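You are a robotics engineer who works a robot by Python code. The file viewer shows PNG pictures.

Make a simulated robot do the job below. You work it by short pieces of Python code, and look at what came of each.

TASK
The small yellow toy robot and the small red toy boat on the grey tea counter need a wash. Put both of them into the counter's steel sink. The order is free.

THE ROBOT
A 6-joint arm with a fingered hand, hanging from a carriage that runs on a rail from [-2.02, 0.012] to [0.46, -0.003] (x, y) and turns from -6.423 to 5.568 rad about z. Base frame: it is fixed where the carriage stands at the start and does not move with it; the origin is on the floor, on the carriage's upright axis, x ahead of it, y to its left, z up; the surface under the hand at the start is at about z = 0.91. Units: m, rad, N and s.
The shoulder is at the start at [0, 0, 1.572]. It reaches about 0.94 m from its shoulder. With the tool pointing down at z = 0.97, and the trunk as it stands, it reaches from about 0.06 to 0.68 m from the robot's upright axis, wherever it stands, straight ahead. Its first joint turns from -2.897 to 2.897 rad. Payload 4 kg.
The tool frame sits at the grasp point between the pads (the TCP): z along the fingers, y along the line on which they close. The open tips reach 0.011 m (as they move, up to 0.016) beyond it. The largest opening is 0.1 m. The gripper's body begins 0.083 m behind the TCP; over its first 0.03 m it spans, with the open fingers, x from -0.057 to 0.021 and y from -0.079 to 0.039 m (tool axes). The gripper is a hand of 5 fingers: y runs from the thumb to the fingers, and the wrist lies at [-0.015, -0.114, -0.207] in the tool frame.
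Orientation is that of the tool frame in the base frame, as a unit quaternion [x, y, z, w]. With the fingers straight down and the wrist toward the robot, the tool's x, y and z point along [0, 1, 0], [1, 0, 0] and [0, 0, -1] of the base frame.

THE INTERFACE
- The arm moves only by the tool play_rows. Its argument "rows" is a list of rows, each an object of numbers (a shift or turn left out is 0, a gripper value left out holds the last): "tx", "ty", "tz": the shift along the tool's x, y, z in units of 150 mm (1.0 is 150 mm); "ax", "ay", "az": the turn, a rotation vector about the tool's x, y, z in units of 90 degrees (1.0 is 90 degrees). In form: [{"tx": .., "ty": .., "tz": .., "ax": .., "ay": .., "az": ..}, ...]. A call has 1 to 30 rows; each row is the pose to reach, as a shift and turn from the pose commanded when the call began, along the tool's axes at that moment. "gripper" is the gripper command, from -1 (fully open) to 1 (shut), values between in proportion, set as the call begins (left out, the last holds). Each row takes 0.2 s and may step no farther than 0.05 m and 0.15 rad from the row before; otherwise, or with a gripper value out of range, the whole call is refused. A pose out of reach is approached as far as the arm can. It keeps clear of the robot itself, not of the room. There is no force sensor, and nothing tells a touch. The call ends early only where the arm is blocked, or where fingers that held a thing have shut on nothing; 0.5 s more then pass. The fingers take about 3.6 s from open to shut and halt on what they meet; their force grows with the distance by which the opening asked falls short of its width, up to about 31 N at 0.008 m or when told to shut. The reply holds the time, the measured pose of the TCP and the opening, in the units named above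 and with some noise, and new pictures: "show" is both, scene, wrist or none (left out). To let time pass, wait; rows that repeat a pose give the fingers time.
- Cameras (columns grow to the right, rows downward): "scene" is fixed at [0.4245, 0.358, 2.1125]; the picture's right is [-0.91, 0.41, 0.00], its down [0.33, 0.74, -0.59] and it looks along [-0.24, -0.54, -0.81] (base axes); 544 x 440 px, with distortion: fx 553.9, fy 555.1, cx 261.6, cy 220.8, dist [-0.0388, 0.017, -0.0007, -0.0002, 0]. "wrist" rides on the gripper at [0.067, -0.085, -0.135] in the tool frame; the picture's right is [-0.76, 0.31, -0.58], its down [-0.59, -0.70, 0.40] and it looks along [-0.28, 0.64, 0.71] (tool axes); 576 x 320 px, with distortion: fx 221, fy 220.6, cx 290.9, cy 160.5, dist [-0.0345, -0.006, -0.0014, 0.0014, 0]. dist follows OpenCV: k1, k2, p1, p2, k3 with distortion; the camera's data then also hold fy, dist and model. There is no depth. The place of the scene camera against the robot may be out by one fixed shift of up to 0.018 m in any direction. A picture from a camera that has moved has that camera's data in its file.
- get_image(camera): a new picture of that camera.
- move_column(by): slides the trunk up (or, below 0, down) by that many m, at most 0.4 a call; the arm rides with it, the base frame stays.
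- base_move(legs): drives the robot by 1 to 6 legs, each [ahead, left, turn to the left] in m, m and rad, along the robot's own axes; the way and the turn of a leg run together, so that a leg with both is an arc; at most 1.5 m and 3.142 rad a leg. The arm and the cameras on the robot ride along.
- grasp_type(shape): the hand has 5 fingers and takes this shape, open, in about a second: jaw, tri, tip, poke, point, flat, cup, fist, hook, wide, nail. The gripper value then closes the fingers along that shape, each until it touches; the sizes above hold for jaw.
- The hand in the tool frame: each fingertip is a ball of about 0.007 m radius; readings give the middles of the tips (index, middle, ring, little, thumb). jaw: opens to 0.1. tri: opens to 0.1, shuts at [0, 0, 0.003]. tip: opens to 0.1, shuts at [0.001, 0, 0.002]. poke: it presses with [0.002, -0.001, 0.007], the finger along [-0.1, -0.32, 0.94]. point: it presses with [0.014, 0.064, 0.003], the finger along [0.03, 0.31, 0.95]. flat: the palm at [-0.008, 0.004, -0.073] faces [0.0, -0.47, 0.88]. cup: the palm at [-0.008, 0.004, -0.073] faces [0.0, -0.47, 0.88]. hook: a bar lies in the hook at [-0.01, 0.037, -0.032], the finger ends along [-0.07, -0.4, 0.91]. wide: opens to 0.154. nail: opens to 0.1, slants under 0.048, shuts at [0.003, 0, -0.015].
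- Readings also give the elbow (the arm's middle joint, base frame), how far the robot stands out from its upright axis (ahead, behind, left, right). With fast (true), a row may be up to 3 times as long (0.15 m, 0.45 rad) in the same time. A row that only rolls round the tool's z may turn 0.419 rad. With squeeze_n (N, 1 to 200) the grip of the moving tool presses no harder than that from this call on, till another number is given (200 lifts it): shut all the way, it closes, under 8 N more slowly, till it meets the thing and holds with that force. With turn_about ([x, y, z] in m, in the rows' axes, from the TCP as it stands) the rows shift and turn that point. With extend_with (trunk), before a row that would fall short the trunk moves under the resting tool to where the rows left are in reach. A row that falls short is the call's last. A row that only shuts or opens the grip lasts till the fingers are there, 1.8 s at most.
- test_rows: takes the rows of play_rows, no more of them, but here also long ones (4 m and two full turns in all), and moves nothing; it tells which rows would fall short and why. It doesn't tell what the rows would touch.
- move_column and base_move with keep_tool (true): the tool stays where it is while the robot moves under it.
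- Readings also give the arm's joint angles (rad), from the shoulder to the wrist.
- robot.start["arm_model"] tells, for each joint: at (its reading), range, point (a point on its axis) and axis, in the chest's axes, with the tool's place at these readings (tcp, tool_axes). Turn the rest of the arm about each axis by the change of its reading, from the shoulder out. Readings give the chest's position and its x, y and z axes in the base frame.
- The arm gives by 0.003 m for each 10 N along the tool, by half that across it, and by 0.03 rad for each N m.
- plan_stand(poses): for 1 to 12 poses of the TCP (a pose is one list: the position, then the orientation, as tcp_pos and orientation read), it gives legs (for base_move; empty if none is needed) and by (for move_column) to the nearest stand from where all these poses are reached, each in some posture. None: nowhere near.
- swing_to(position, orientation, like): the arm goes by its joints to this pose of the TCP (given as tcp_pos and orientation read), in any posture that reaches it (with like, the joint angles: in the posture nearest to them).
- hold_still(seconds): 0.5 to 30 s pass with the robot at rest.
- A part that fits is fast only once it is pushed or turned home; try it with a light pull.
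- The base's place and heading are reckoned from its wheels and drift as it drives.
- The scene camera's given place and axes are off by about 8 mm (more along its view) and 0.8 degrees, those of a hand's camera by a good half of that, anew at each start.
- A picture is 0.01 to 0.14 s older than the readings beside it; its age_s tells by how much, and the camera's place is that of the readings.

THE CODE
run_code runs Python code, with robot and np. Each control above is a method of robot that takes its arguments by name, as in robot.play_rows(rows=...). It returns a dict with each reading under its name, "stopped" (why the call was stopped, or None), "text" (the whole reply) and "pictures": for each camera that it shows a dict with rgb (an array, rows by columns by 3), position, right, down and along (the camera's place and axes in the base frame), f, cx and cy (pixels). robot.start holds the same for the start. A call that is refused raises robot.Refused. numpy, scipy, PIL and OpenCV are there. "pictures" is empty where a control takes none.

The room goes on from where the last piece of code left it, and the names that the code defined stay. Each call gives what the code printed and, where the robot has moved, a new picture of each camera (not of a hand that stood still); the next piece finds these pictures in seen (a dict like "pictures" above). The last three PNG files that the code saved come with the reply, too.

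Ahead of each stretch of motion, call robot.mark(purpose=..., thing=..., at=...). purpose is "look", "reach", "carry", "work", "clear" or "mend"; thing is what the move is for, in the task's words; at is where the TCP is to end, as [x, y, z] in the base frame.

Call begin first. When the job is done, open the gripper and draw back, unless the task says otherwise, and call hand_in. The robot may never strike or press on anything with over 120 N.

Request:
begin()

```text
The code runs in /workdir/runs/start0.
t: 0.0
tcp_pos: [0.5449, -0.3781, 1.2376]
orientation: [0.707, 0.707, 0.0, 0.0]
grip_width: 0.0999
shape: jaw
fingertips: [[0.0056, 0.055, -0.0005], [-0.0113, 0.0573, 0.0037], [-0.0277, 0.0574, 0.0003], [-0.0427, 0.053, -0.0208], [-0.0003, -0.0579, 0.0036]]
joint angles: [0.871, 0.941, 0.0, 1.011, -1.433, -1.087, 0.656]
elbow: [0.2064, -0.2463, 1.384]
trunk travel left (down, up): [-0.524, 0.076]
robot x, y, heading: [-0.0042, 0.0022, -0.002]
stands out: [0.616, 0.1, 0.1, 0.496]
chest position: [-0.0006, 0.0002, 1.573]
chest axes: [[1.0, 0.0, 0.0], [0.0, 1.0, 0.0], [0.0, 0.0, 1.0]]
at 0 s; pictures: scene, wrist
```

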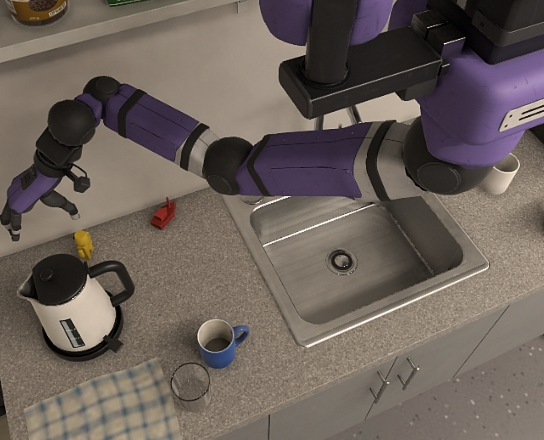

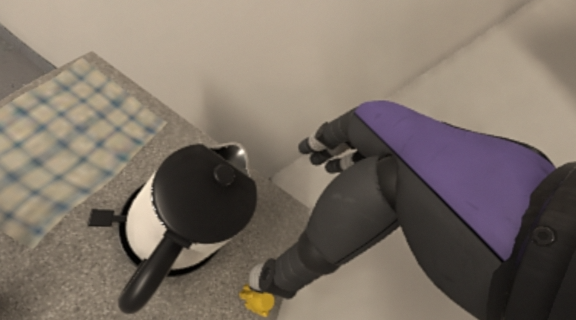

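```python
import cv2, json
from PIL import Image
S=robot.start
print(S.keys())
for k,v in S.items():
    if k not in('pictures','text'): print(k,v)
for n,p in S['pictures'].items():
    print(n,{k:v for k,v in p.items() if k!='rgb'})
def up(p,name,box=None,s=3):
    a=p['rgb']
    if box: a=a[box[1]:box[3],box[0]:box[2]]
    Image.fromarray(cv2.resize(a,None,fx=s,fy=s,interpolation=cv2.INTER_CUBIC)).save(name)
up(S['pictures']['scene'],'a.png',s=2.5)
up(S['pictures']['scene'],'b.png',(40,170,220,300),s=7)
up(S['pictures']['wrist'],'c.png',s=2.5)
```

```text
dict_keys(['stopped', 'text', 't', 'tcp_pos', 'orientation', 'grip_width', 'shape', 'fingertips', 'joint angles', 'elbow', 'trunk travel left (down, up)', 'robot x, y, heading', 'stands out', 'chest position', 'chest axes', 'pictures', 'arm_model'])
stopped None
t 0.0
tcp_pos [0.5449, -0.3781, 1.2376]
orientation [0.707, 0.707, 0.0, 0.0]
grip_width 0.0999
shape jaw
fingertips [[0.0056, 0.055, -0.0005], [-0.0113, 0.0573, 0.0037], [-0.0277, 0.0574, 0.0003], [-0.0427, 0.053, -0.0208], [-0.0003, -0.0579, 0.0036]]
joint angles [0.871, 0.941, 0.0, 1.011, -1.433, -1.087, 0.656]
elbow [0.2064, -0.2463, 1.384]
trunk travel left (down, up) [-0.524, 0.076]
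robot x, y, heading [-0.0042, 0.0022, -0.002]
stands out [0.616, 0.1, 0.1, 0.496]
chest position [-0.0006, 0.0002, 1.573]
chest axes [[1.0, 0.0, 0.0], [0.0, 1.0, 0.0], [0.0, 0.0, 1.0]]
arm_model {'at': [0.87127, 0.93986, 0.0, 1.01107, -1.43344, -1.08786, 0.65659], 'range': [[-2.86234, 2.86234], [-1.15192, 2.16421], [0.0, 0.0], [0.03491, 2.56563], [-1.46608, 1.46608], [-2.00713, 2.00713], [-3.00197, 3.00197]], 'point': [[0.0, 0.0, 0.1028], [0.0, 0.0, 0.0], [0.0579, -0.0688, -0.0657], [0.2072, -0.2463, -0.1887], [0.3654, -0.4343, -0.1308], [0.431, -0.3921, -0.1268], [0.4732, -0.3922, -0.1827]], 'axis': [[0.0, 0.0, -1.0], [-0.7652, -0.6438, 0.0], [0.0, 0.0, 0.0], [-0.7652, -0.6438, 0.0], [0.2389, -0.284, -0.9286], [0.4874, -0.792, 0.3676], [0.6016, -0.0005, -0.7988]], 'slides': [False, False, False, False, False, False, False], 'tcp': [0.5452, -0.3772, -0.3338], 'tool_axes': [[0.0002, 1.0, -0.0005], [1.0, -0.0002, -0.0002], [-0.0002, -0.0005, -1.0]]}
scene {'position': array([0.4245, 0.358 , 2.1125]), 'right': array([-0.9115,  0.4114,  0.    ]), 'down': array([ 0.333 ,  0.7378, -0.5872]), 'along': array([-0.2416, -0.5352, -0.8095]), 'f': 553.9, 'cx': 261.6, 'cy': 220.8, 'fy': 555.1, 'dist': array([-0.0388,  0.017 , -0.0007, -0.0002,  0.    ]), 'model': 'radial', 'age_s': 0.09}
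wrist {'position': array([ 0.4606, -0.31  ,  1.3732]), 'right': array([ 0.3066, -0.7562,  0.5781]), 'down': array([-0.7024, -0.5896, -0.3986]), 'along': array([ 0.6424, -0.2838, -0.7119]), 'f': 221.0, 'cx': 290.9, 'cy': 160.5, 'fy': 220.6, 'dist': array([-0.0345, -0.006 , -0.0014,  0.0014,  0.    ]), 'model': 'radial', 'age_s': 0.096}
at 0 s; pictures: a.png, b.png, c.png
```

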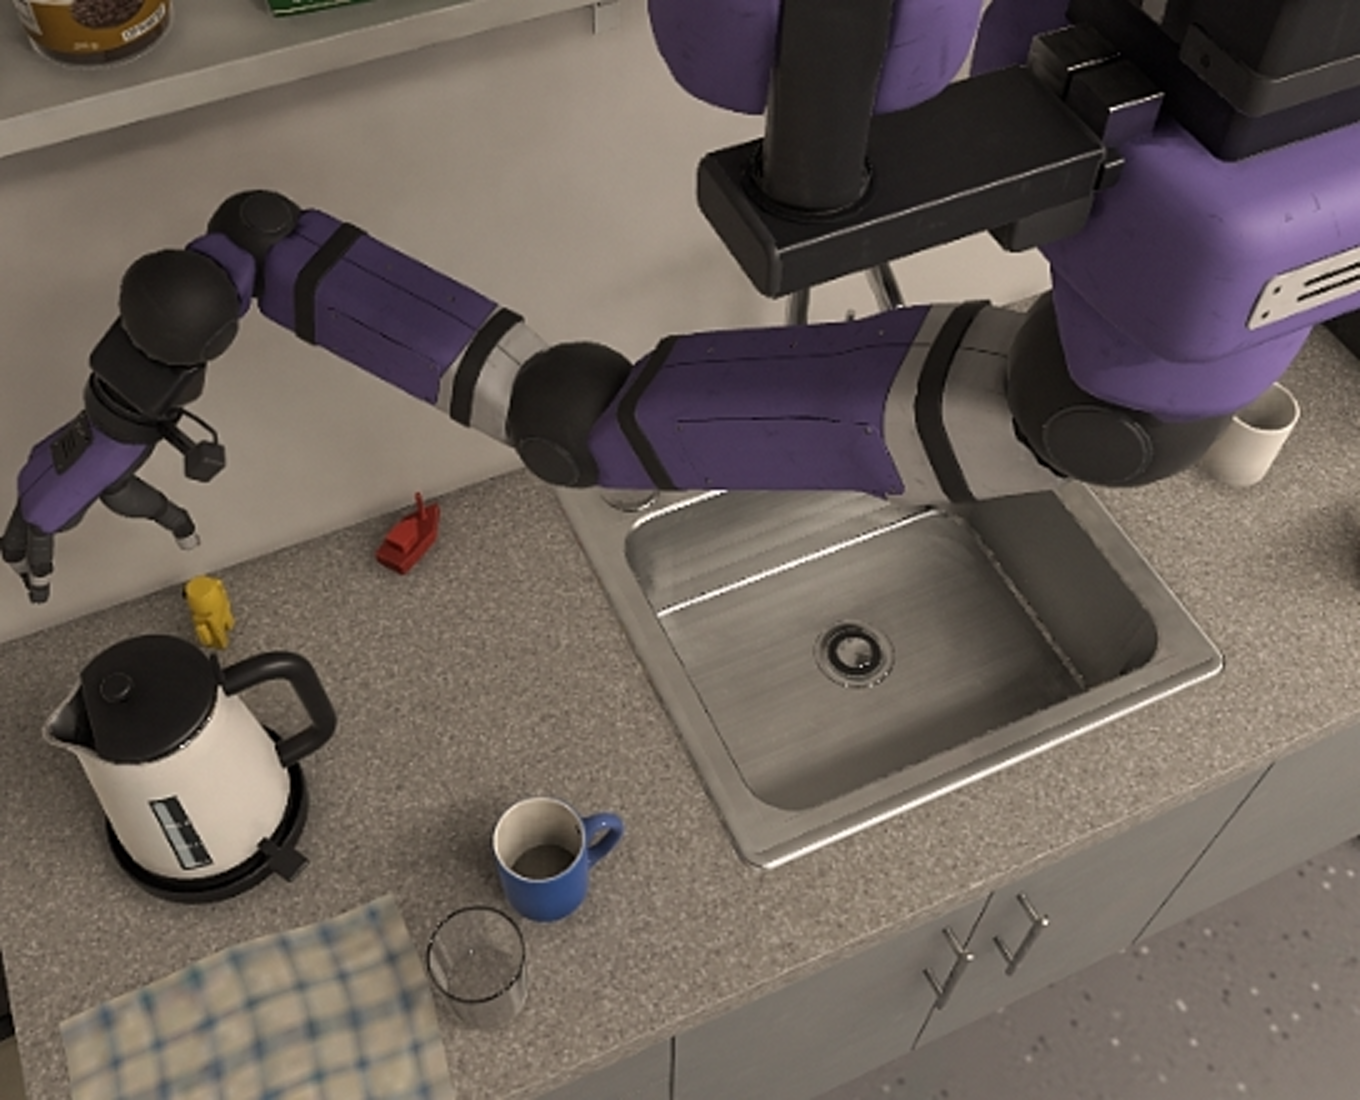

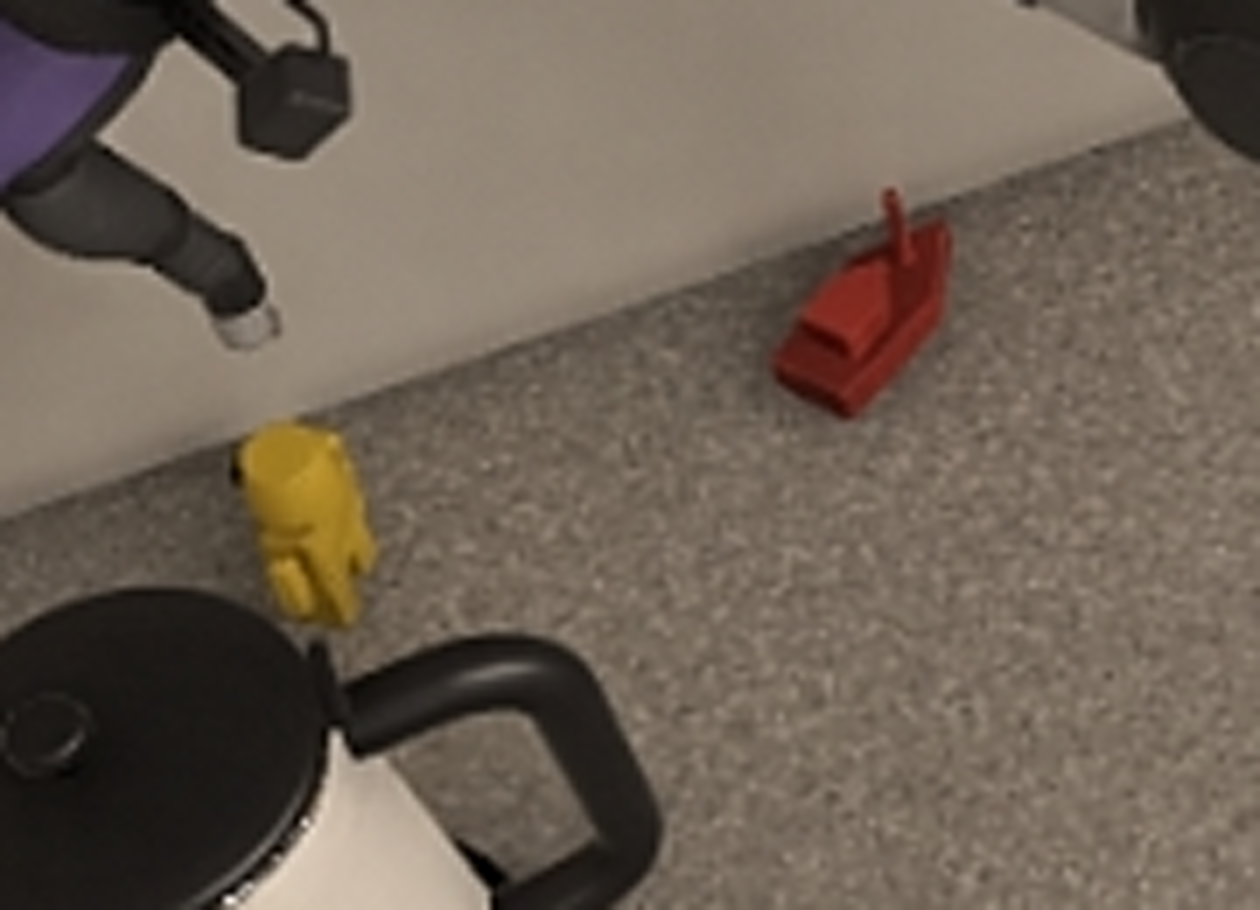

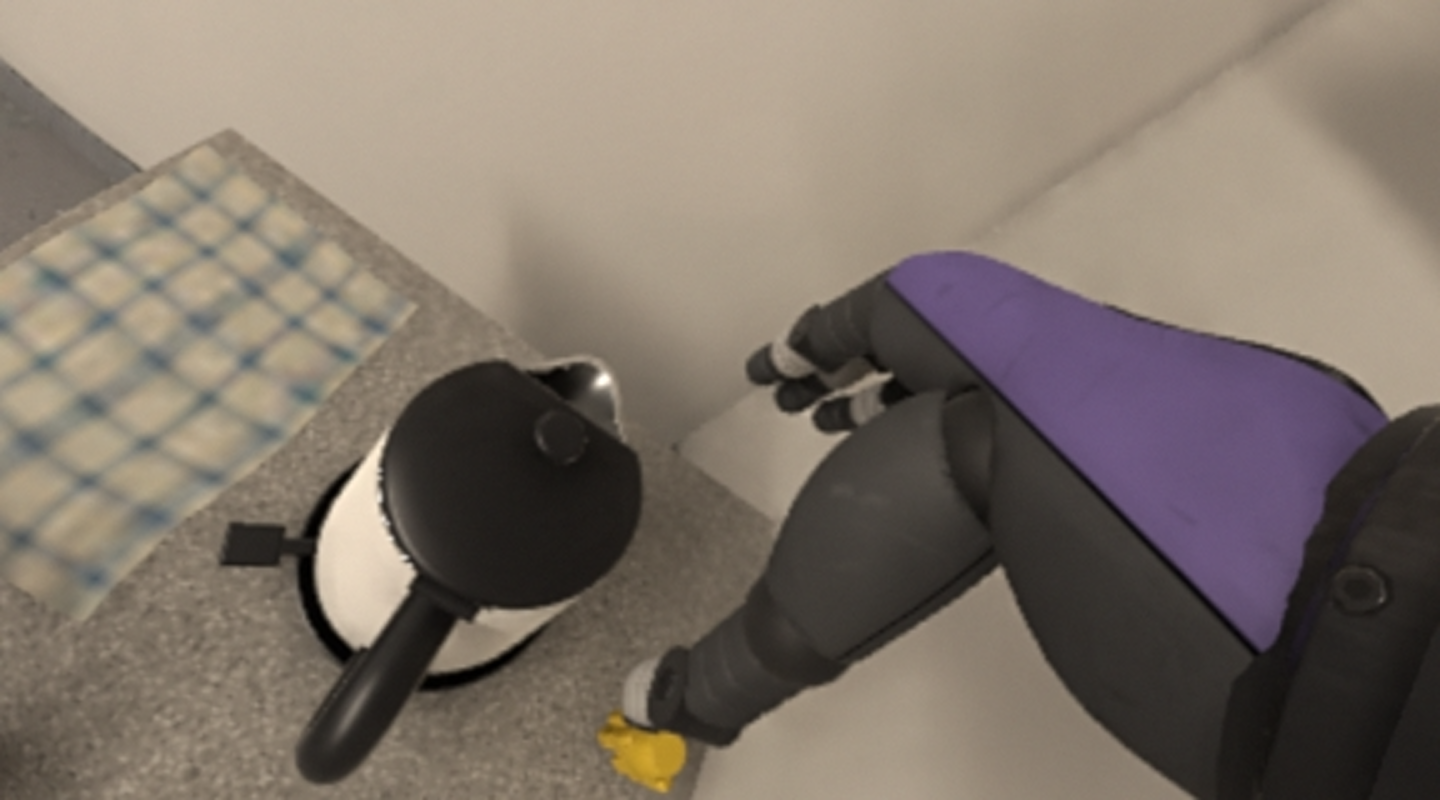

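```python
from scipy.spatial.transform import Rotation as R, Slerp
np.set_printoptions(precision=4,suppress=True,linewidth=150)
def KD(p): return np.array([[p['f'],0,p['cx']],[0,p.get('fy',p['f']),p['cy']],[0,0,1.]]),np.array(p['dist'],float)
def RC(p): return np.array([p['right'],p['down'],p['along']],float).T
def ray(p,u,v):
    K,D=KD(p); n=cv2.undistortPoints(np.array([[[u,v]]],float),K,D)[0,0]
    d=RC(p)@np.array([n[0],n[1],1]); return np.array(p['position'],float),d/np.linalg.norm(d)
def onz(p,u,v,z=0.91):
    o,d=ray(p,u,v); return o+d*(z-o[2])/d[2]
def ony(p,u,v,y):
    o,d=ray(p,u,v); return o+d*(y-o[1])/d[1]
def proj(p,X):
    X=np.atleast_2d(np.array(X,float)); K,D=KD(p); c=(X-p['position'])@RC(p)
    return cv2.projectPoints(c,np.zeros(3),np.zeros(3),K,D)[0][:,0]
def tri(*rs):
    A=np.zeros((3,3));b=np.zeros(3)
    for o,d in rs:
        M=np.eye(3)-np.outer(d,d);A+=M;b+=M@o
    X=np.linalg.solve(A,b)
    return X,[np.linalg.norm(np.cross(X-o,d)) for o,d in rs]
sc=S['pictures']['scene'];wr=S['pictures']['wrist']
def A(x,y,s=2.5,o=(0,0)): return (o[0]+(x+.5)/s-.5,o[1]+(y+.5)/s-.5)
B=lambda x,y:A(x,y,7,(40,170))
print('wall line',[onz(sc,*B(*q)) for q in[(0,520),(600,322),(1190,120)]])
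print('wall wrist',[onz(wr,*A(*q)) for q in[(675,450),(770,520),(695,795),(230,130),(520,340)]])
print('robot head',tri(ray(sc,*B(280,452)),ray(wr,*A(668,755))))
print('robot foot',onz(sc,*B(335,620)),onz(wr,*A(610,735)))
print('kettle knob',tri(ray(sc,*A(116,686)),ray(wr,*A(560,437))))
print('kettle switch',tri(ray(sc,*A(288,862)),ray(wr,*A(252,543))))
print('cloth corner',tri(ray(sc,*A(62,1025)),ray(wr,*A(415,305))),tri(ray(sc,*A(392,893)),ray(wr,*A(80,620))))
print('boat',[onz(sc,*B(*q),z) for q,z in[((848,418),.91),((780,380),.91),((775,358),.925),((850,392),.925),((946,222),.925)]])
print('sink rim',[onz(sc,*A(*q)) for q in[(760,868),(1222,665),(555,490)]])
print('sink in',[onz(sc,*A(*q)) for q in[(770,805),(1160,650),(630,530),(1060,495)]])
for z in(.7,.75,.8): print('drain',onz(sc,*A(853,652),z))
print('mug',onz(sc,*A(548,890)),'glass',onz(sc,*A(485,995)))
print('thumb',proj(sc,[0.5449-0.058,-0.3781,1.2376-0.0036]),B(247,330))
up(wr,'c.png',(220,260,300,320),s=12)
```

```text
wall line [array([ 0.6261, -0.6081,  0.91  ]), array([ 0.3947, -0.6046,  0.91  ]), array([ 0.1502, -0.6047,  0.91  ])]
wall wrist [array([ 0.7792, -0.4616,  0.91  ]), array([ 0.7773, -0.5976,  0.91  ]), array([ 0.51  , -0.6076,  0.91  ]), array([0.7742, 0.0148, 0.91  ]), array([ 0.7771, -0.2737,  0.91  ])]
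robot head (array([ 0.5135, -0.5137,  1.0125]), [np.float64(0.0007636037937767559), np.float64(0.0007636037937764678)])
robot foot [ 0.5217 -0.5131  0.91  ] [ 0.5218 -0.516   0.91  ]
kettle knob (array([ 0.5857, -0.3333,  1.1511]), [np.float64(0.0026671541789076852), np.float64(0.0026671541789079663)])
kettle switch (array([ 0.5178, -0.2348,  0.9489]), [np.float64(9.157849223210003e-05), np.float64(9.15784922320976e-05)])
cloth corner (array([ 0.7422, -0.188 ,  0.9095]), [np.float64(0.00014666332587539175), np.float64(0.0001466633258753357)]) (array([ 0.4428, -0.1865,  0.9095]), [np.float64(0.0006465352335451221), np.float64(0.0006465352335451389)])
boat [array([ 0.3212, -0.5219,  0.91  ]), array([ 0.3394, -0.5495,  0.91  ]), array([ 0.3391, -0.5488,  0.925 ]), array([ 0.3181, -0.522 ,  0.925 ]), array([ 0.2586, -0.584 ,  0.925 ])]
sink rim [array([ 0.1246, -0.0701,  0.91  ]), array([-0.4035, -0.0703,  0.91  ]), array([ 0.1312, -0.5608,  0.91  ])]
sink in [array([ 0.0873, -0.1229,  0.91  ]), array([-0.3563, -0.1115,  0.91  ]), array([ 0.0776, -0.4758,  0.91  ]), array([-0.3769, -0.3239,  0.91  ])]
drain [-0.1534 -0.3443  0.7   ]
drain [-0.1329 -0.3194  0.75  ]
drain [-0.1125 -0.2946  0.8   ]
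mug [ 0.3109 -0.1307  0.91  ] glass [ 0.3971 -0.0634  0.91  ]
thumb [[ 79.5115 217.4806]] (74.85714285714286, 216.71428571428572)
at 0 s; pictures: c.png
```

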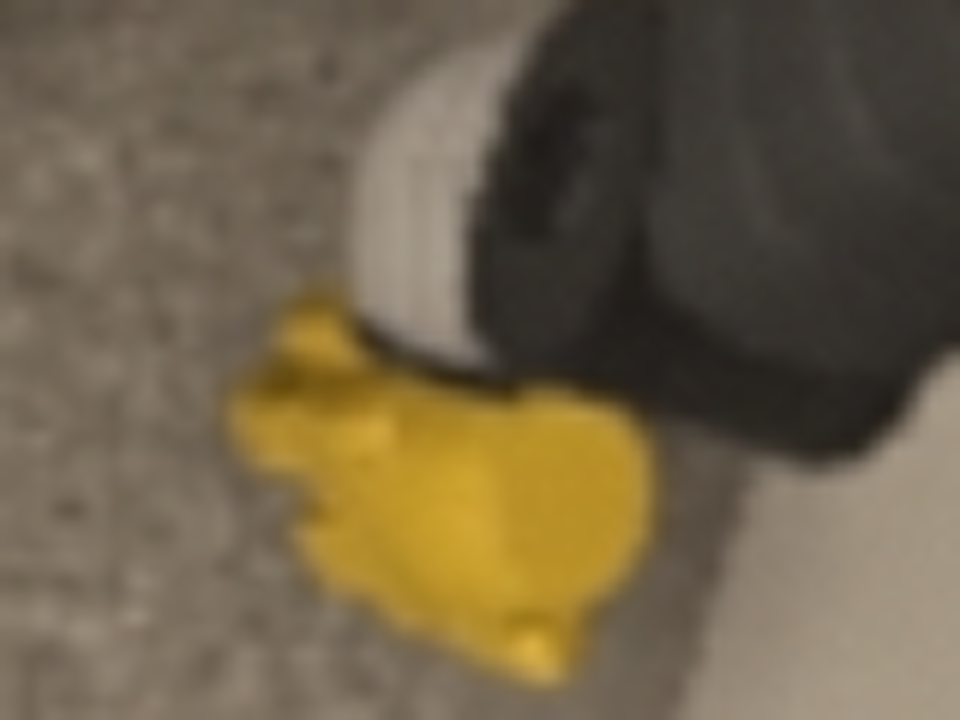

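```python
def avg(cam,n=8):
    ps=[robot.get_image(camera=cam)['pictures'][cam] for i in range(n)]
    p=dict(ps[-1]);p['rgb']=np.mean([q['rgb'].astype(float) for q in ps],0).round().astype(np.uint8)
    for k in('position','right','down','along'): p[k]=np.mean([q[k] for q in ps],0)
    return p
sc0=avg('scene');wr0=avg('wrist')
up(sc0,'a.png',(64,222,104,266),s=22)
up(sc0,'b.png',(142,190,186,236),s=22)
up(sc0,'c.png',(210,90,400,230),s=6)
print('bracket',ony(sc,*A(605,33),-0.605),ony(sc,*A(605,0),-0.605))
for y in(-0.5,-0.45,-0.4): print('shelf',ony(sc,*A(0,155),y),ony(sc,*A(590,5),y),ony(sc,*A(0,122),y))
print('handle',tri(ray(sc,*A(300,668)),ray(wr,*A(325,755))))
print('lid',tri(ray(sc,*A(150,697)),ray(wr,*A(512,483))))
print(robot.get_image(camera='scene')['text'])
```

```text
bracket [ 0.0359 -0.605   1.4276] [ 0.0349 -0.605   1.4581]
shelf [ 0.5128 -0.5     1.5318] [ 0.0894 -0.5     1.5285] [ 0.5042 -0.5     1.5552]
shelf [ 0.5077 -0.45    1.5656] [ 0.1089 -0.45    1.5626] [ 0.4995 -0.45    1.5876]
shelf [ 0.5025 -0.4     1.5994] [ 0.1285 -0.4     1.5966] [ 0.4949 -0.4     1.6201]
handle (array([ 0.4482, -0.3298,  1.0936]), [np.float64(0.0003923798902274817), np.float64(0.00039237989022747723)])
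lid (array([ 0.566 , -0.329 ,  1.1272]), [np.float64(0.0026396454518988225), np.float64(0.00263964545189874)])
taken
at 0 s; pictures: a.png, b.png, c.png
```

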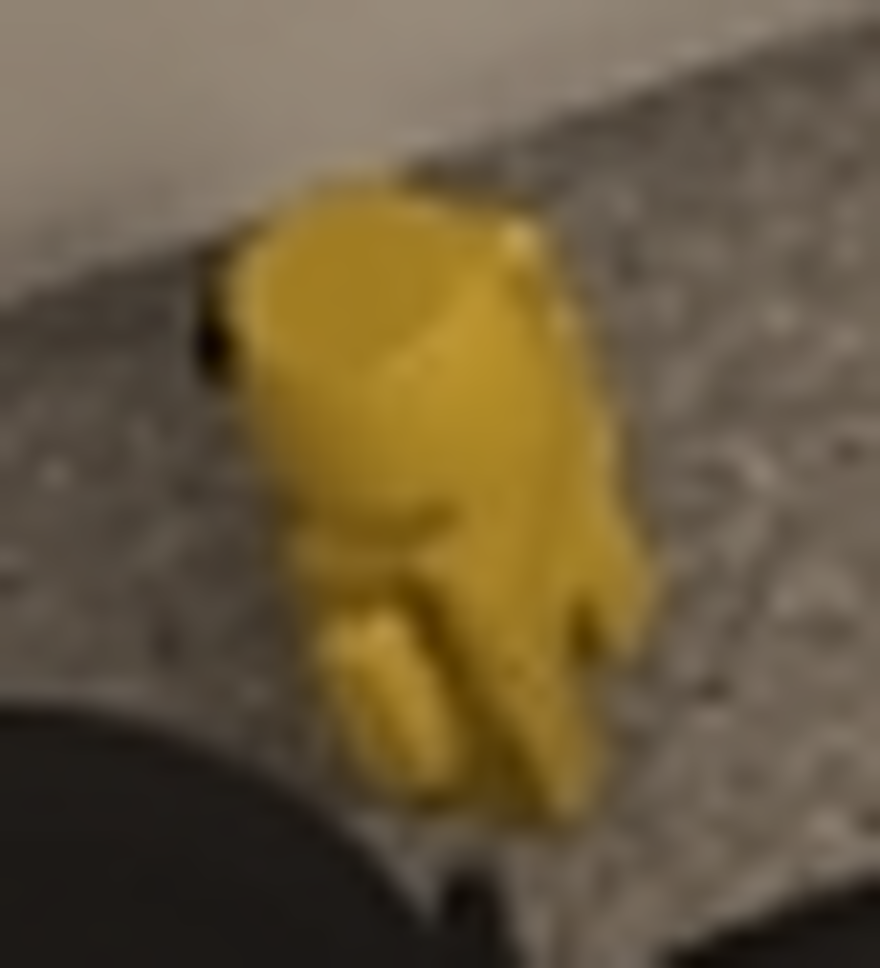

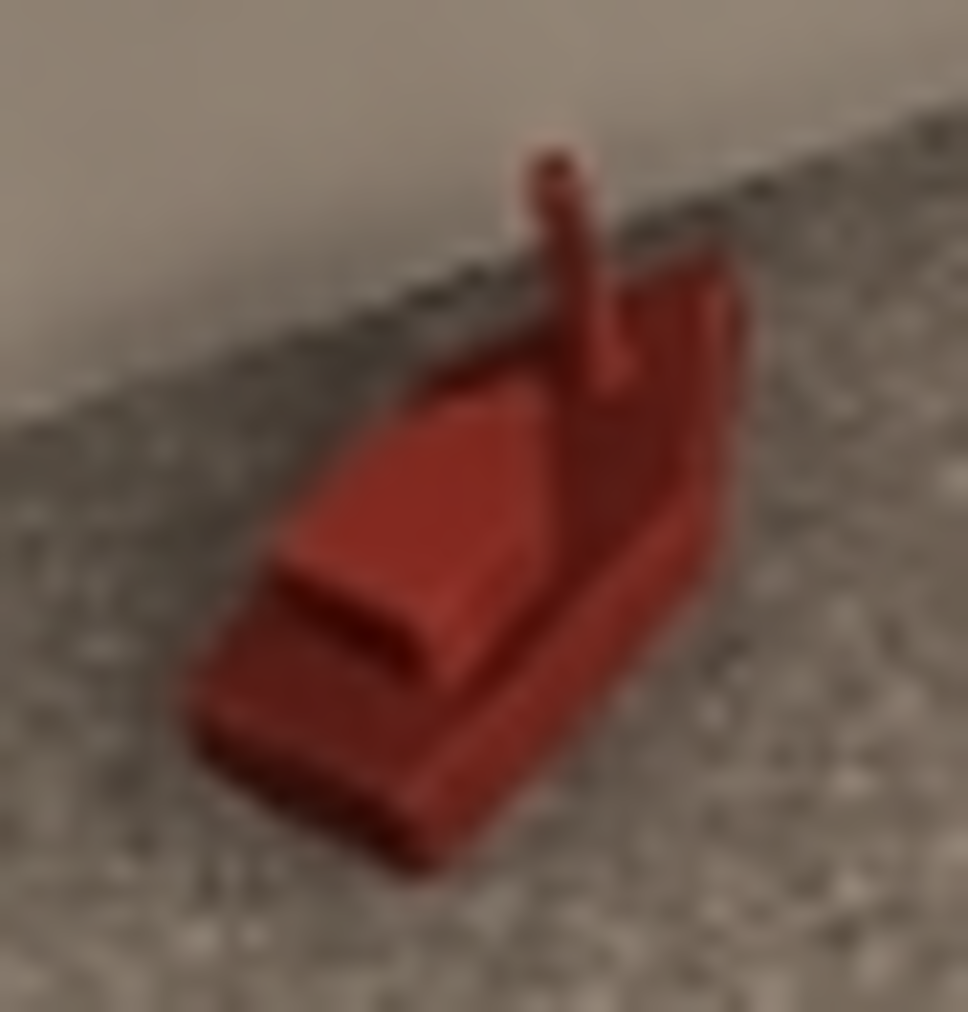

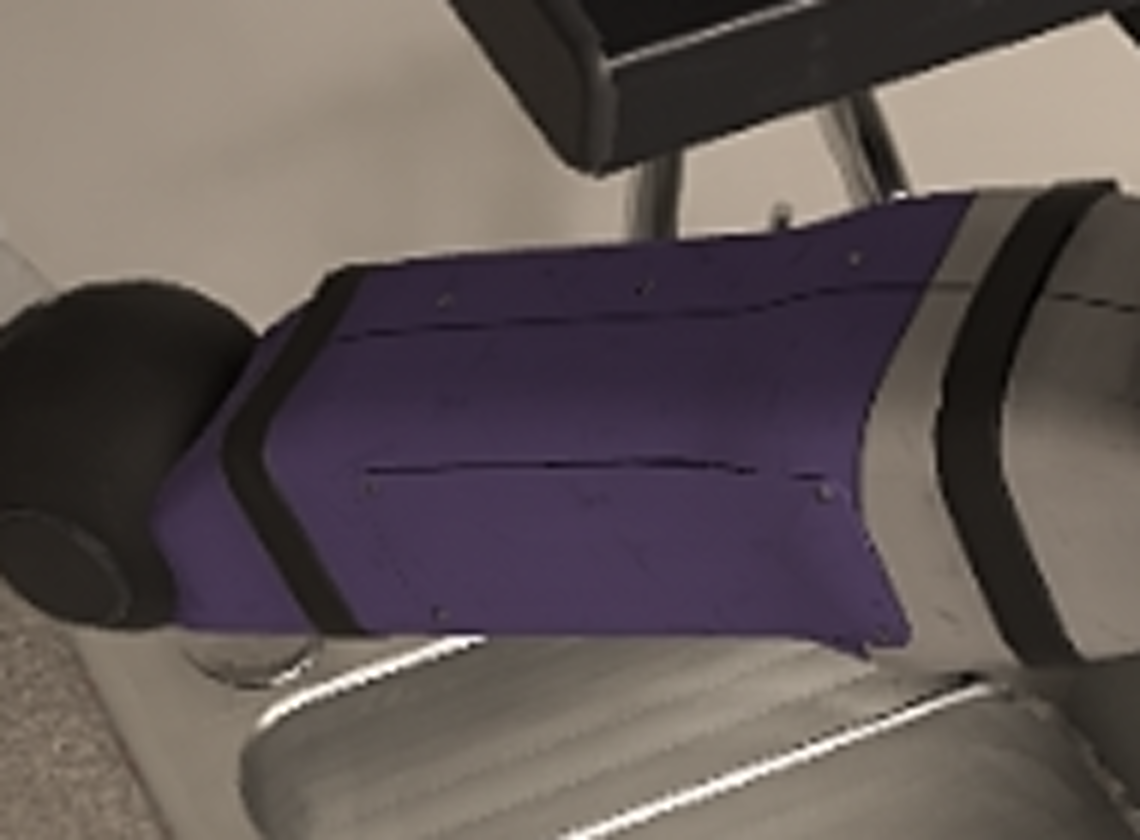

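```python
from scipy.optimize import least_squares
AM=S['arm_model'];q0=np.array(AM['at']);PT=np.array(AM['point']);AX=np.array(AM['axis']);RG=np.array(AM['range'])
J=[0,1,3,4,5,6]
R0=R.from_matrix(np.array(AM['tool_axes']).T).as_matrix()
def fk(q,ch=(0,0,1.573),hd=0):
    Rm=R.from_rotvec([0,0,hd]).as_matrix();t=np.array(ch,float);pts=[]
    for j in J:
        pts.append(Rm@PT[j]+t)
        Rj=R.from_rotvec(AX[j]/np.linalg.norm(AX[j])*(q[j]-q0[j])).as_matrix()
        t=t+Rm@(PT[j]-Rj@PT[j]);Rm=Rm@Rj
    return Rm@np.array(AM['tcp'])+t,Rm@R0,np.array(pts)
def ik(p,Rt,qs,ch=(0,0,1.573),hd=0):
    def f(x):
        q=np.zeros(7);q[J]=x;P,Rm,_=fk(q,ch,hd)
        return np.r_[P-p,0.3*R.from_matrix(Rm@Rt.T).as_rotvec()]
    r=least_squares(f,np.clip(np.array(qs)[J],RG[J,0]+1e-4,RG[J,1]-1e-4),bounds=(RG[J,0],RG[J,1]),max_nfev=60)
    q=np.zeros(7);q[J]=r.x;return q,np.linalg.norm(r.fun)
def ori(yaw,pitch=0,roll=0):
    # yaw: heading of tool y (deg); pitch: about tool x; roll: about tool y
    a=np.radians(yaw);y=np.array([np.cos(a),np.sin(a),0]);z=np.array([0,0,-1.]);M=np.array([np.cross(y,z),y,z]).T
    return M@R.from_rotvec([0,np.radians(roll),0]).as_matrix()@R.from_rotvec([np.radians(pitch),0,0]).as_matrix()
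Cb=lambda x,y:A(x,y,22,(142,190));Cr=lambda x,y:A(x,y,22,(64,222))
for nm,q,z in[('stern near bottom',(425,880),.91),('stern far bottom',(215,775),.91),('stern near top',(400,805),.924),('stern far top',(185,690),.924),('shoulder near top',(700,480),.924),('shoulder near bot',(720,560),.91),('sh far top',(450,365),.924),('bow',(725,245),.924),('cabin rear near',(420,615),.94),('cabin rear far',(275,545),.94),('cabin front near',(550,490),.94),('mast base',(615,385),.93),('mast top',(552,160),.975)]:
    print(nm,onz(sc,*Cb(*q),z))
for z in(.98,.99,1.0,1.01): print('head',onz(sc,*Cr(355,285),z),onz(wr,*A(570,495,12,(220,260)),z))
for nm,p in[('robot',[.517,-.53,.965]),('boat',[.31,-.547,.925]),('sink',[-.03,-.28,.79])]:
  for yaw in(0,-30,-55,-90):
    for ch in([0,0,1.573],[0,0,1.45],[0.2,0,1.573]):
        q,e=ik(np.array(p),ori(yaw),q0,ch);pts=fk(q,ch)[2]
        print(nm,yaw,ch,q.round(2),round(e,3),pts[2].round(2),pts[3].round(2),pts[4].round(2))
```

```text
stern near bottom [ 0.3212 -0.521   0.91  ]
stern far bottom [ 0.3396 -0.5464  0.91  ]
stern near top [ 0.3217 -0.5225  0.924 ]
stern far top [ 0.3401 -0.5494  0.924 ]
shoulder near top [ 0.273  -0.5538  0.924 ]
shoulder near bot [ 0.273  -0.5519  0.91  ]
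sh far top [ 0.2953 -0.5833  0.924 ]
bow [ 0.2583 -0.5871  0.924 ]
cabin rear near [ 0.3122 -0.5362  0.94  ]
cabin rear far [ 0.3248 -0.5533  0.94  ]
cabin front near [ 0.292  -0.5476  0.94  ]
mast base [ 0.2785 -0.5673  0.93  ]
mast top [ 0.2801 -0.5672  0.975 ]
head [ 0.5169 -0.5388  0.98  ] [ 0.5188 -0.5314  0.98  ]
head [ 0.5161 -0.5309  0.99  ] [ 0.5173 -0.5258  0.99  ]
head [ 0.5153 -0.5229  1.    ] [ 0.5158 -0.5202  1.    ]
head [ 0.5144 -0.515   1.01  ] [ 0.5144 -0.5145  1.01  ]
robot 0 [0, 0, 1.573] [ 0.97  0.93  0.    0.19 -0.5  -0.52 -0.55] 0.082 [ 0.18 -0.26  1.38] [ 0.3  -0.43  1.24] [ 0.37 -0.46  1.21]
robot 0 [0, 0, 1.45] [ 0.99  1.1   0.    0.15 -0.65 -0.67 -0.42] 0.037 [ 0.19 -0.29  1.32] [ 0.31 -0.48  1.2 ] [ 0.38 -0.5   1.18]
robot 0 [0.2, 0, 1.573] [ 1.3   0.9   0.    0.14 -0.77 -0.63 -0.7 ] 0.02 [ 0.28 -0.3   1.37] [ 0.34 -0.49  1.21] [ 0.4  -0.52  1.18]
robot -30 [0, 0, 1.573] [ 0.88  0.9   0.    0.21 -0.2  -0.43 -0.2 ] 0.047 [ 0.2  -0.24  1.37] [ 0.33 -0.4   1.22] [ 0.38 -0.44  1.19]
robot -30 [0, 0, 1.45] [ 0.91  0.94  0.    0.46 -0.32 -0.77 -0.09] 0.0 [ 0.2  -0.25  1.26] [ 0.35 -0.44  1.18] [ 0.41 -0.49  1.17]
robot -30 [0.2, 0, 1.573] [ 1.24  0.56  0.    0.79 -0.57 -0.75 -0.2 ] 0.0 [ 0.27 -0.22  1.28] [ 0.35 -0.44  1.19] [ 0.41 -0.49  1.17]
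robot -55 [0, 0, 1.573] [ 0.78  0.89  0.    0.21  0.11 -0.42  0.1 ] 0.038 [ 0.22 -0.22  1.37] [ 0.37 -0.36  1.22] [ 0.41 -0.42  1.19]
robot -55 [0, 0, 1.45] [ 0.77  0.84  0.    0.66  0.18 -0.86  0.02] 0.0 [ 0.22 -0.21  1.23] [ 0.39 -0.38  1.18] [ 0.44 -0.45  1.17]
robot -55 [0.2, 0, 1.573] [ 1.1   0.42  0.    1.03 -0.12 -0.8  -0.02] 0.0 [ 0.28 -0.16  1.25] [ 0.4  -0.38  1.18] [ 0.44 -0.45  1.17]
robot -90 [0, 0, 1.573] [ 0.65  0.91  0.    0.19  0.51 -0.52  0.51] 0.065 [ 0.25 -0.19  1.38] [ 0.41 -0.32  1.23] [ 0.44 -0.38  1.2 ]
robot -90 [0, 0, 1.45] [ 0.62  1.09  0.    0.15  0.65 -0.68  0.38] 0.018 [ 0.28 -0.2   1.31] [ 0.46 -0.33  1.2 ] [ 0.48 -0.41  1.18]
robot -90 [0.2, 0, 1.573] [ 0.86  0.49  0.    0.9   0.59 -0.78  0.16] 0.0 [ 0.34 -0.16  1.26] [ 0.49 -0.34  1.18] [ 0.5  -0.42  1.17]
boat 0 [0, 0, 1.573] [ 1.3   0.85  0.    0.15 -0.7  -0.58 -0.77] 0.047 [ 0.08 -0.29  1.36] [ 0.13 -0.48  1.19] [ 0.19 -0.51  1.16]
boat 0 [0, 0, 1.45] [ 1.34  1.01  0.    0.15 -0.92 -0.74 -0.56] 0.0 [ 0.08 -0.33  1.29] [ 0.13 -0.53  1.15] [ 0.2  -0.56  1.13]
boat 0 [0.2, 0, 1.573] [ 1.68  0.85  0.    0.09 -0.88 -0.72 -0.99] 0.032 [ 0.17 -0.3   1.36] [ 0.15 -0.48  1.18] [ 0.2  -0.53  1.15]
boat -30 [0, 0, 1.573] [ 1.25  0.8   0.    0.2  -0.45 -0.43 -0.41] 0.003 [ 0.09 -0.28  1.34] [ 0.15 -0.45  1.17] [ 0.2  -0.5   1.13]
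boat -30 [0, 0, 1.45] [ 1.29  0.58  0.    1.02 -0.8  -0.95  0.04] 0.0 [ 0.07 -0.23  1.16] [ 0.13 -0.47  1.13] [ 0.2  -0.5   1.13]
boat -30 [0.2, 0, 1.573] [ 1.68  0.57  0.    0.61 -0.81 -0.7  -0.47] 0.0 [ 0.18 -0.23  1.28] [ 0.15 -0.45  1.15] [ 0.2  -0.5   1.13]
boat -55 [0, 0, 1.573] [ 1.12  0.52  0.    0.73 -0.12 -0.61 -0.06] 0.0 [ 0.09 -0.2   1.27] [ 0.19 -0.4   1.16] [ 0.23 -0.46  1.13]
boat -55 [0, 0, 1.45] [ 1.14  0.43  0.    1.27 -0.21 -1.05  0.04] 0.0 [ 0.08 -0.17  1.13] [ 0.19 -0.4   1.12] [ 0.23 -0.46  1.13]
boat -55 [0.2, 0, 1.573] [ 1.58  0.34  0.    1.02 -0.5  -0.75 -0.17] 0.0 [ 0.2  -0.16  1.24] [ 0.2  -0.39  1.15] [ 0.23 -0.46  1.13]
boat -90 [0, 0, 1.573] [ 0.91  0.6   0.    0.57  0.46 -0.59  0.29] 0.0 [ 0.15 -0.19  1.29] [ 0.28 -0.36  1.16] [ 0.29 -0.43  1.13]
boat -90 [0, 0, 1.45] [ 0.87  0.51  0.    1.14  0.78 -0.99 -0.1 ] 0.0 [ 0.14 -0.16  1.14] [ 0.3  -0.36  1.13] [ 0.3  -0.43  1.13]
boat -90 [0.2, 0, 1.573] [ 1.32  0.25  0.    1.16  0.21 -0.76  0.06] 0.0 [ 0.23 -0.12  1.22] [ 0.29 -0.36  1.14] [ 0.3  -0.43  1.13]
sink 0 [0, 0, 1.573] [ 2.23  0.28  0.    0.51 -1.02 -0.98 -1.41] 0.0 [-0.09 -0.11  1.23] [-0.18 -0.23  1.03] [-0.14 -0.3   1.  ]
sink 0 [0, 0, 1.45] [ 2.21  0.24  0.    0.87 -1.47 -1.08 -0.85] 0.055 [-0.07 -0.1   1.1 ] [-0.2  -0.27  0.95] [-0.14 -0.32  0.95]
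sink 0 [0.2, 0, 1.573] [ 2.54  0.62  0.    0.07 -0.7  -1.04 -1.99] 0.04 [-0.   -0.14  1.29] [-0.11 -0.21  1.08] [-0.11 -0.27  1.03]
sink -30 [0, 0, 1.573] [ 2.34  0.05  0.    0.87 -1.01 -0.81 -1.02] 0.0 [-0.04 -0.04  1.2 ] [-0.16 -0.17  1.02] [-0.14 -0.24  1.  ]
sink -30 [0, 0, 1.45] [ 2.34 -0.07  0.    1.43 -1.47 -0.95 -0.41] 0.02 [-0.01 -0.01  1.08] [-0.17 -0.18  0.99] [-0.12 -0.24  0.99]
sink -30 [0.2, 0, 1.573] [ 2.66  0.56  0.    0.1  -0.8  -0.81 -1.58] 0.023 [-0.   -0.11  1.28] [-0.11 -0.16  1.06] [-0.12 -0.23  1.02]
sink -55 [0, 0, 1.573] [ 2.33 -0.13  0.    1.1  -0.82 -0.63 -0.76] 0.0 [0.01 0.01 1.2 ] [-0.12 -0.12  1.03] [-0.11 -0.2   1.  ]
sink -55 [0, 0, 1.45] [ 2.41 -0.25  0.    1.65 -1.24 -0.89 -0.27] 0.0 [0.04 0.04 1.08] [-0.14 -0.12  1.  ] [-0.11 -0.2   1.  ]
sink -55 [0.2, 0, 1.573] [ 2.73  0.5   0.    0.14 -0.8  -0.61 -1.29] 0.0 [ 0.01 -0.08  1.26] [-0.1  -0.13  1.04] [-0.11 -0.2   1.  ]
sink -90 [0, 0, 1.573] [ 1.94 -0.32  0.    1.3  -0.24 -0.36 -0.22] 0.0 [0.03 0.07 1.21] [-0.04 -0.1   1.04] [-0.04 -0.17  1.  ]
sink -90 [0, 0, 1.45] [ 1.98 -0.48  0.    1.83 -0.33 -0.72 -0.12] 0.0 [0.06 0.13 1.1 ] [-0.04 -0.09  1.01] [-0.04 -0.17  1.  ]
sink -90 [0.2, 0, 1.573] [ 2.72  0.06  0.    0.91 -0.69 -0.54 -0.65] 0.0 [ 0.15 -0.02  1.2 ] [-0.02 -0.1   1.03] [-0.04 -0.17  1.  ]
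at 0 s; pictures: none, as the robot has not moved
```

```python
for z in(.935,.945): print('arms',onz(sc,*Cr(430,780),z),onz(sc,*Cr(620,630),z))
print('antenna',tri(ray(sc,*Cr(518,238)),ray(wr,*A(535,650,12,(220,260)))))
print('tap',[ony(sc,*A(x,y,6,(210,90)),-.525) for x,y in[(660,160),(650,240),(782,210)]])
for ch in([0,0,1.573],[0,0,1.47],[0,0,1.45]):
  for p in([.505,-.51,1.19],[.517,-.53,.975]):
    q,e=ik(np.array(p),ori(-28,0,-10),q0,ch);print(ch,p,q.round(2),round(e,4),fk(q,ch)[2][2:].round(3).tolist())
robot.mark(purpose='reach',thing='yellow toy robot',at=[.517,-.53,.975])
r=robot.grasp_type(shape='tri');print(r['text'])
```

```text
arms [ 0.5289 -0.5029  0.935 ] [ 0.5039 -0.514   0.935 ]
arms [ 0.528  -0.4956  0.945 ] [ 0.5032 -0.5066  0.945 ]
antenna (array([ 0.4976, -0.5254,  0.9954]), [np.float64(0.00018277839849867438), np.float64(0.00018277839849860855)])
tap [array([-0.135, -0.525,  1.135]), array([-0.1346, -0.525 ,  1.0884]), array([-0.2009, -0.525 ,  1.0798])]
[0, 0, 1.573] [0.505, -0.51, 1.19] [ 0.84  0.75  0.    1.14 -0.23 -1.22 -0.17] 0.0 [[0.187, -0.21, 1.328], [0.353, -0.396, 1.372], [0.414, -0.438, 1.396], [0.447, -0.466, 1.341]]
[0, 0, 1.573] [0.517, -0.53, 0.975] [ 0.83  0.9   0.    0.21 -0.07 -0.42 -0.34] 0.0328 [[0.213, -0.231, 1.372], [0.353, -0.384, 1.228], [0.405, -0.432, 1.194], [0.438, -0.462, 1.14]]
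[0, 0, 1.47] [0.505, -0.51, 1.19] [ 0.9   0.91  0.    1.19 -0.75 -1.4   0.31] 0.0 [[0.197, -0.248, 1.273], [0.342, -0.432, 1.367], [0.414, -0.438, 1.396], [0.447, -0.466, 1.341]]
[0, 0, 1.47] [0.517, -0.53, 0.975] [ 0.83  0.85  0.    0.61 -0.11 -0.8  -0.3 ] 0.0 [[0.204, -0.225, 1.253], [0.368, -0.406, 1.19], [0.426, -0.458, 1.181], [0.459, -0.486, 1.126]]
[0, 0, 1.45] [0.505, -0.51, 1.19] [ 0.92  0.97  0.    1.16 -0.91 -1.41  0.46] 0.0 [[0.199, -0.259, 1.27], [0.34, -0.443, 1.371], [0.414, -0.438, 1.396], [0.447, -0.466, 1.341]]
[0, 0, 1.45] [0.517, -0.53, 0.975] [ 0.84  0.83  0.    0.72 -0.12 -0.88 -0.29] 0.0 [[0.201, -0.222, 1.227], [0.367, -0.406, 1.183], [0.426, -0.458, 1.181], [0.459, -0.486, 1.126]]
t: 0.9
tcp_pos: [0.5449, -0.3781, 1.2377]
orientation: [0.707, 0.707, 0.0, 0.0]
grip_width: 0.0997
shape: tri
fingertips: [[0.0087, 0.0547, 0.0003], [-0.0085, 0.0569, 0.0036], [-0.0239, -0.015, -0.0348], [-0.0354, -0.0143, -0.0405], [-0.0003, -0.0579, 0.0036]]
joint angles: [0.871, 0.939, 0.0, 1.012, -1.433, -1.087, 0.656]
elbow: [0.2064, -0.2463, 1.384]
trunk travel left (down, up): [-0.524, 0.076]
robot x, y, heading: [-0.0042, 0.0022, -0.002]
stands out: [0.616, 0.1, 0.1, 0.496]
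chest position: [-0.0006, 0.0002, 1.573]
chest axes: [[1.0, 0.0, 0.0], [0.0, 1.0, 0.0], [0.0, 0.0, 1.0]]
at 1 s; pictures: scene, wrist
```

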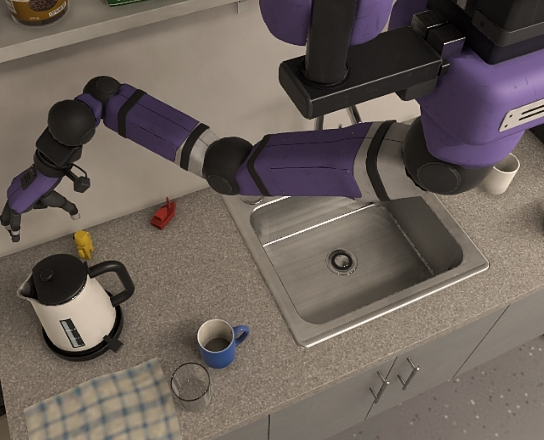

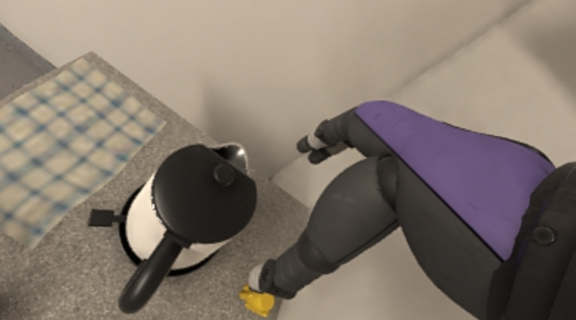

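```python
from scipy.ndimage import gaussian_filter1d
cur=dict(p=np.array(r['tcp_pos']),R=R.from_quat(r['orientation']).as_matrix(),r=r)
def sync(r):
    cur.update(p=np.array(r['tcp_pos']),R=R.from_quat(r['orientation']).as_matrix(),r=r)
    print({k:r[k] for k in('stopped','t','tcp_pos','orientation','grip_width','joint angles','chest position','fingertips')})
def path(wps,step=.035,rstep=.11,rnd=.02,acc=.012,end=None):
    P=[cur['p']]+[np.array(w[0],float) for w in wps];Q=R.from_matrix([cur['R']]+[w[1] for w in wps])
    L=[max(np.linalg.norm(P[i+1]-P[i]),(Q[i].inv()*Q[i+1]).magnitude()*step/rstep,1e-4) for i in range(len(wps))]
    s=np.r_[0,np.cumsum(L)];N=1000;ss=np.linspace(0,s[-1],N)
    X=np.array([np.interp(ss,s,np.array(P)[:,k]) for k in range(3)]).T
    if len(wps)>1 and rnd:
        Xe=np.r_[2*X[0]-X[:0:-1],X,2*X[-1]-X[-2::-1]]
        X=gaussian_filter1d(Xe,rnd/s[-1]*N,axis=0)[N-1:2*N-1]
    sm=(ss[1:]+ss[:-1])/2
    v=np.minimum(step,np.minimum(np.sqrt(2*acc*sm),np.sqrt(2*(end or acc)*(s[-1]-sm))))
    T=np.r_[0,np.cumsum(np.diff(ss)/v)];n=int(np.ceil(T[-1]))
    u=np.clip(np.interp(np.arange(1,n+1)/n*T[-1],T,ss),0,s[-1]);sl=Slerp(s,Q)
    return [(np.array([np.interp(a,ss,X[:,k]) for k in range(3)]),sl(a).as_matrix()) for a in u]
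def rows_of(ps):
    out=[]
    for p,M in ps:
        t=cur['R'].T@(p-cur['p'])/.15;a=R.from_matrix(cur['R'].T@M).as_rotvec()/(np.pi/2)
        out.append(dict(zip(('tx','ty','tz','ax','ay','az'),map(float,np.r_[t,a]))))
    return out
def check(ps,every=1):
    q=np.array(cur['r']['joint angles']);ch=cur['r']['chest position']
    for i,(p,M) in enumerate(ps):
        q,e=ik(p,M,q,ch);pts=fk(q,ch)[2]
        if i%every==0 or i==len(ps)-1 or e>1e-3: print(i,p.round(3),q.round(2),round(e,3),'el',pts[2].round(2),'w',pts[3].round(2),pts[4].round(2),'cam',(p+M@[.067,-.085,-.135]).round(2))
def go(ps,**k):
    r=robot.play_rows(rows=rows_of(ps),**k);sync(r)
    if r['stopped']: print(r['text'])
    return r
Rr=ori(-28,0,-10)
ps=path([([.52,-.48,1.215],ori(-21,0,-7)),([.512,-.512,1.17],Rr)])
check(ps,2)
r=go(ps,gripper=-0.45)
if not r['stopped']:
    r=robot.move_column(by=-0.11);sync(r)
sc1=avg('scene');wr1=avg('wrist')
up(wr1,'a.png',(160,130,340,290),s=6);up(sc1,'b.png',s=2.5)
```

```text
0 [ 0.544 -0.384  1.236] [ 0.88  0.93  0.    1.01 -1.4  -1.1   0.63] 0.0 el [ 0.2  -0.25  1.38] w [ 0.36 -0.43  1.44] [ 0.43 -0.39  1.44] cam [ 0.46 -0.31  1.37]
2 [ 0.534 -0.423  1.228] [ 0.89  0.89  0.    1.06 -1.2  -1.17  0.52] 0.0 el [ 0.19 -0.24  1.37] w [ 0.35 -0.43  1.43] [ 0.42 -0.41  1.44] cam [ 0.46 -0.34  1.36]
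4 [ 0.52  -0.479  1.209] [ 0.88  0.8   0.    1.13 -0.68 -1.23  0.17] 0.0 el [ 0.19 -0.23  1.34] w [ 0.34 -0.42  1.4 ] [ 0.42 -0.43  1.42] cam [ 0.47 -0.37  1.34]
6 [ 0.513 -0.508  1.175] [ 0.83  0.76  0.    1.08 -0.23 -1.17 -0.18] 0.0 el [ 0.19 -0.21  1.33] w [ 0.36 -0.4   1.36] [ 0.42 -0.44  1.38] cam [ 0.48 -0.39  1.3 ]
7 [ 0.512 -0.512  1.17 ] [ 0.83  0.76  0.    1.06 -0.17 -1.16 -0.21] 0.0 el [ 0.19 -0.21  1.33] w [ 0.36 -0.39  1.36] [ 0.42 -0.44  1.38] cam [ 0.48 -0.39  1.29]
{'stopped': None, 't': 3.1, 'tcp_pos': [0.5119, -0.5121, 1.1702], 'orientation': [0.854, 0.512, -0.077, 0.044], 'grip_width': 0.0717, 'joint angles': [0.826, 0.763, 0.0, 1.07, -0.164, -1.164, -0.223], 'chest position': [-0.0006, 0.0002, 1.573], 'fingertips': [[0.0082, 0.043, 0.0029], [-0.0087, 0.043, 0.0032], [-0.0244, -0.0174, -0.0407], [-0.0334, -0.0157, -0.0485], [-0.0003, -0.0439, 0.0031]]}
{'stopped': None, 't': 5.1, 'tcp_pos': [0.5117, -0.512, 1.0601], 'orientation': [0.854, 0.512, -0.077, 0.046], 'grip_width': 0.0717, 'joint angles': [0.826, 0.761, 0.0, 1.073, -0.161, -1.166, -0.225], 'chest position': [-0.0008, 0.0003, 1.4614], 'fingertips': [[0.0082, 0.043, 0.0029], [-0.0087, 0.043, 0.0032], [-0.0244, -0.0174, -0.0407], [-0.0334, -0.0157, -0.0485], [-0.0003, -0.0439, 0.0031]]}
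at 5 s; pictures: scene, wrist, a.png, b.png
```

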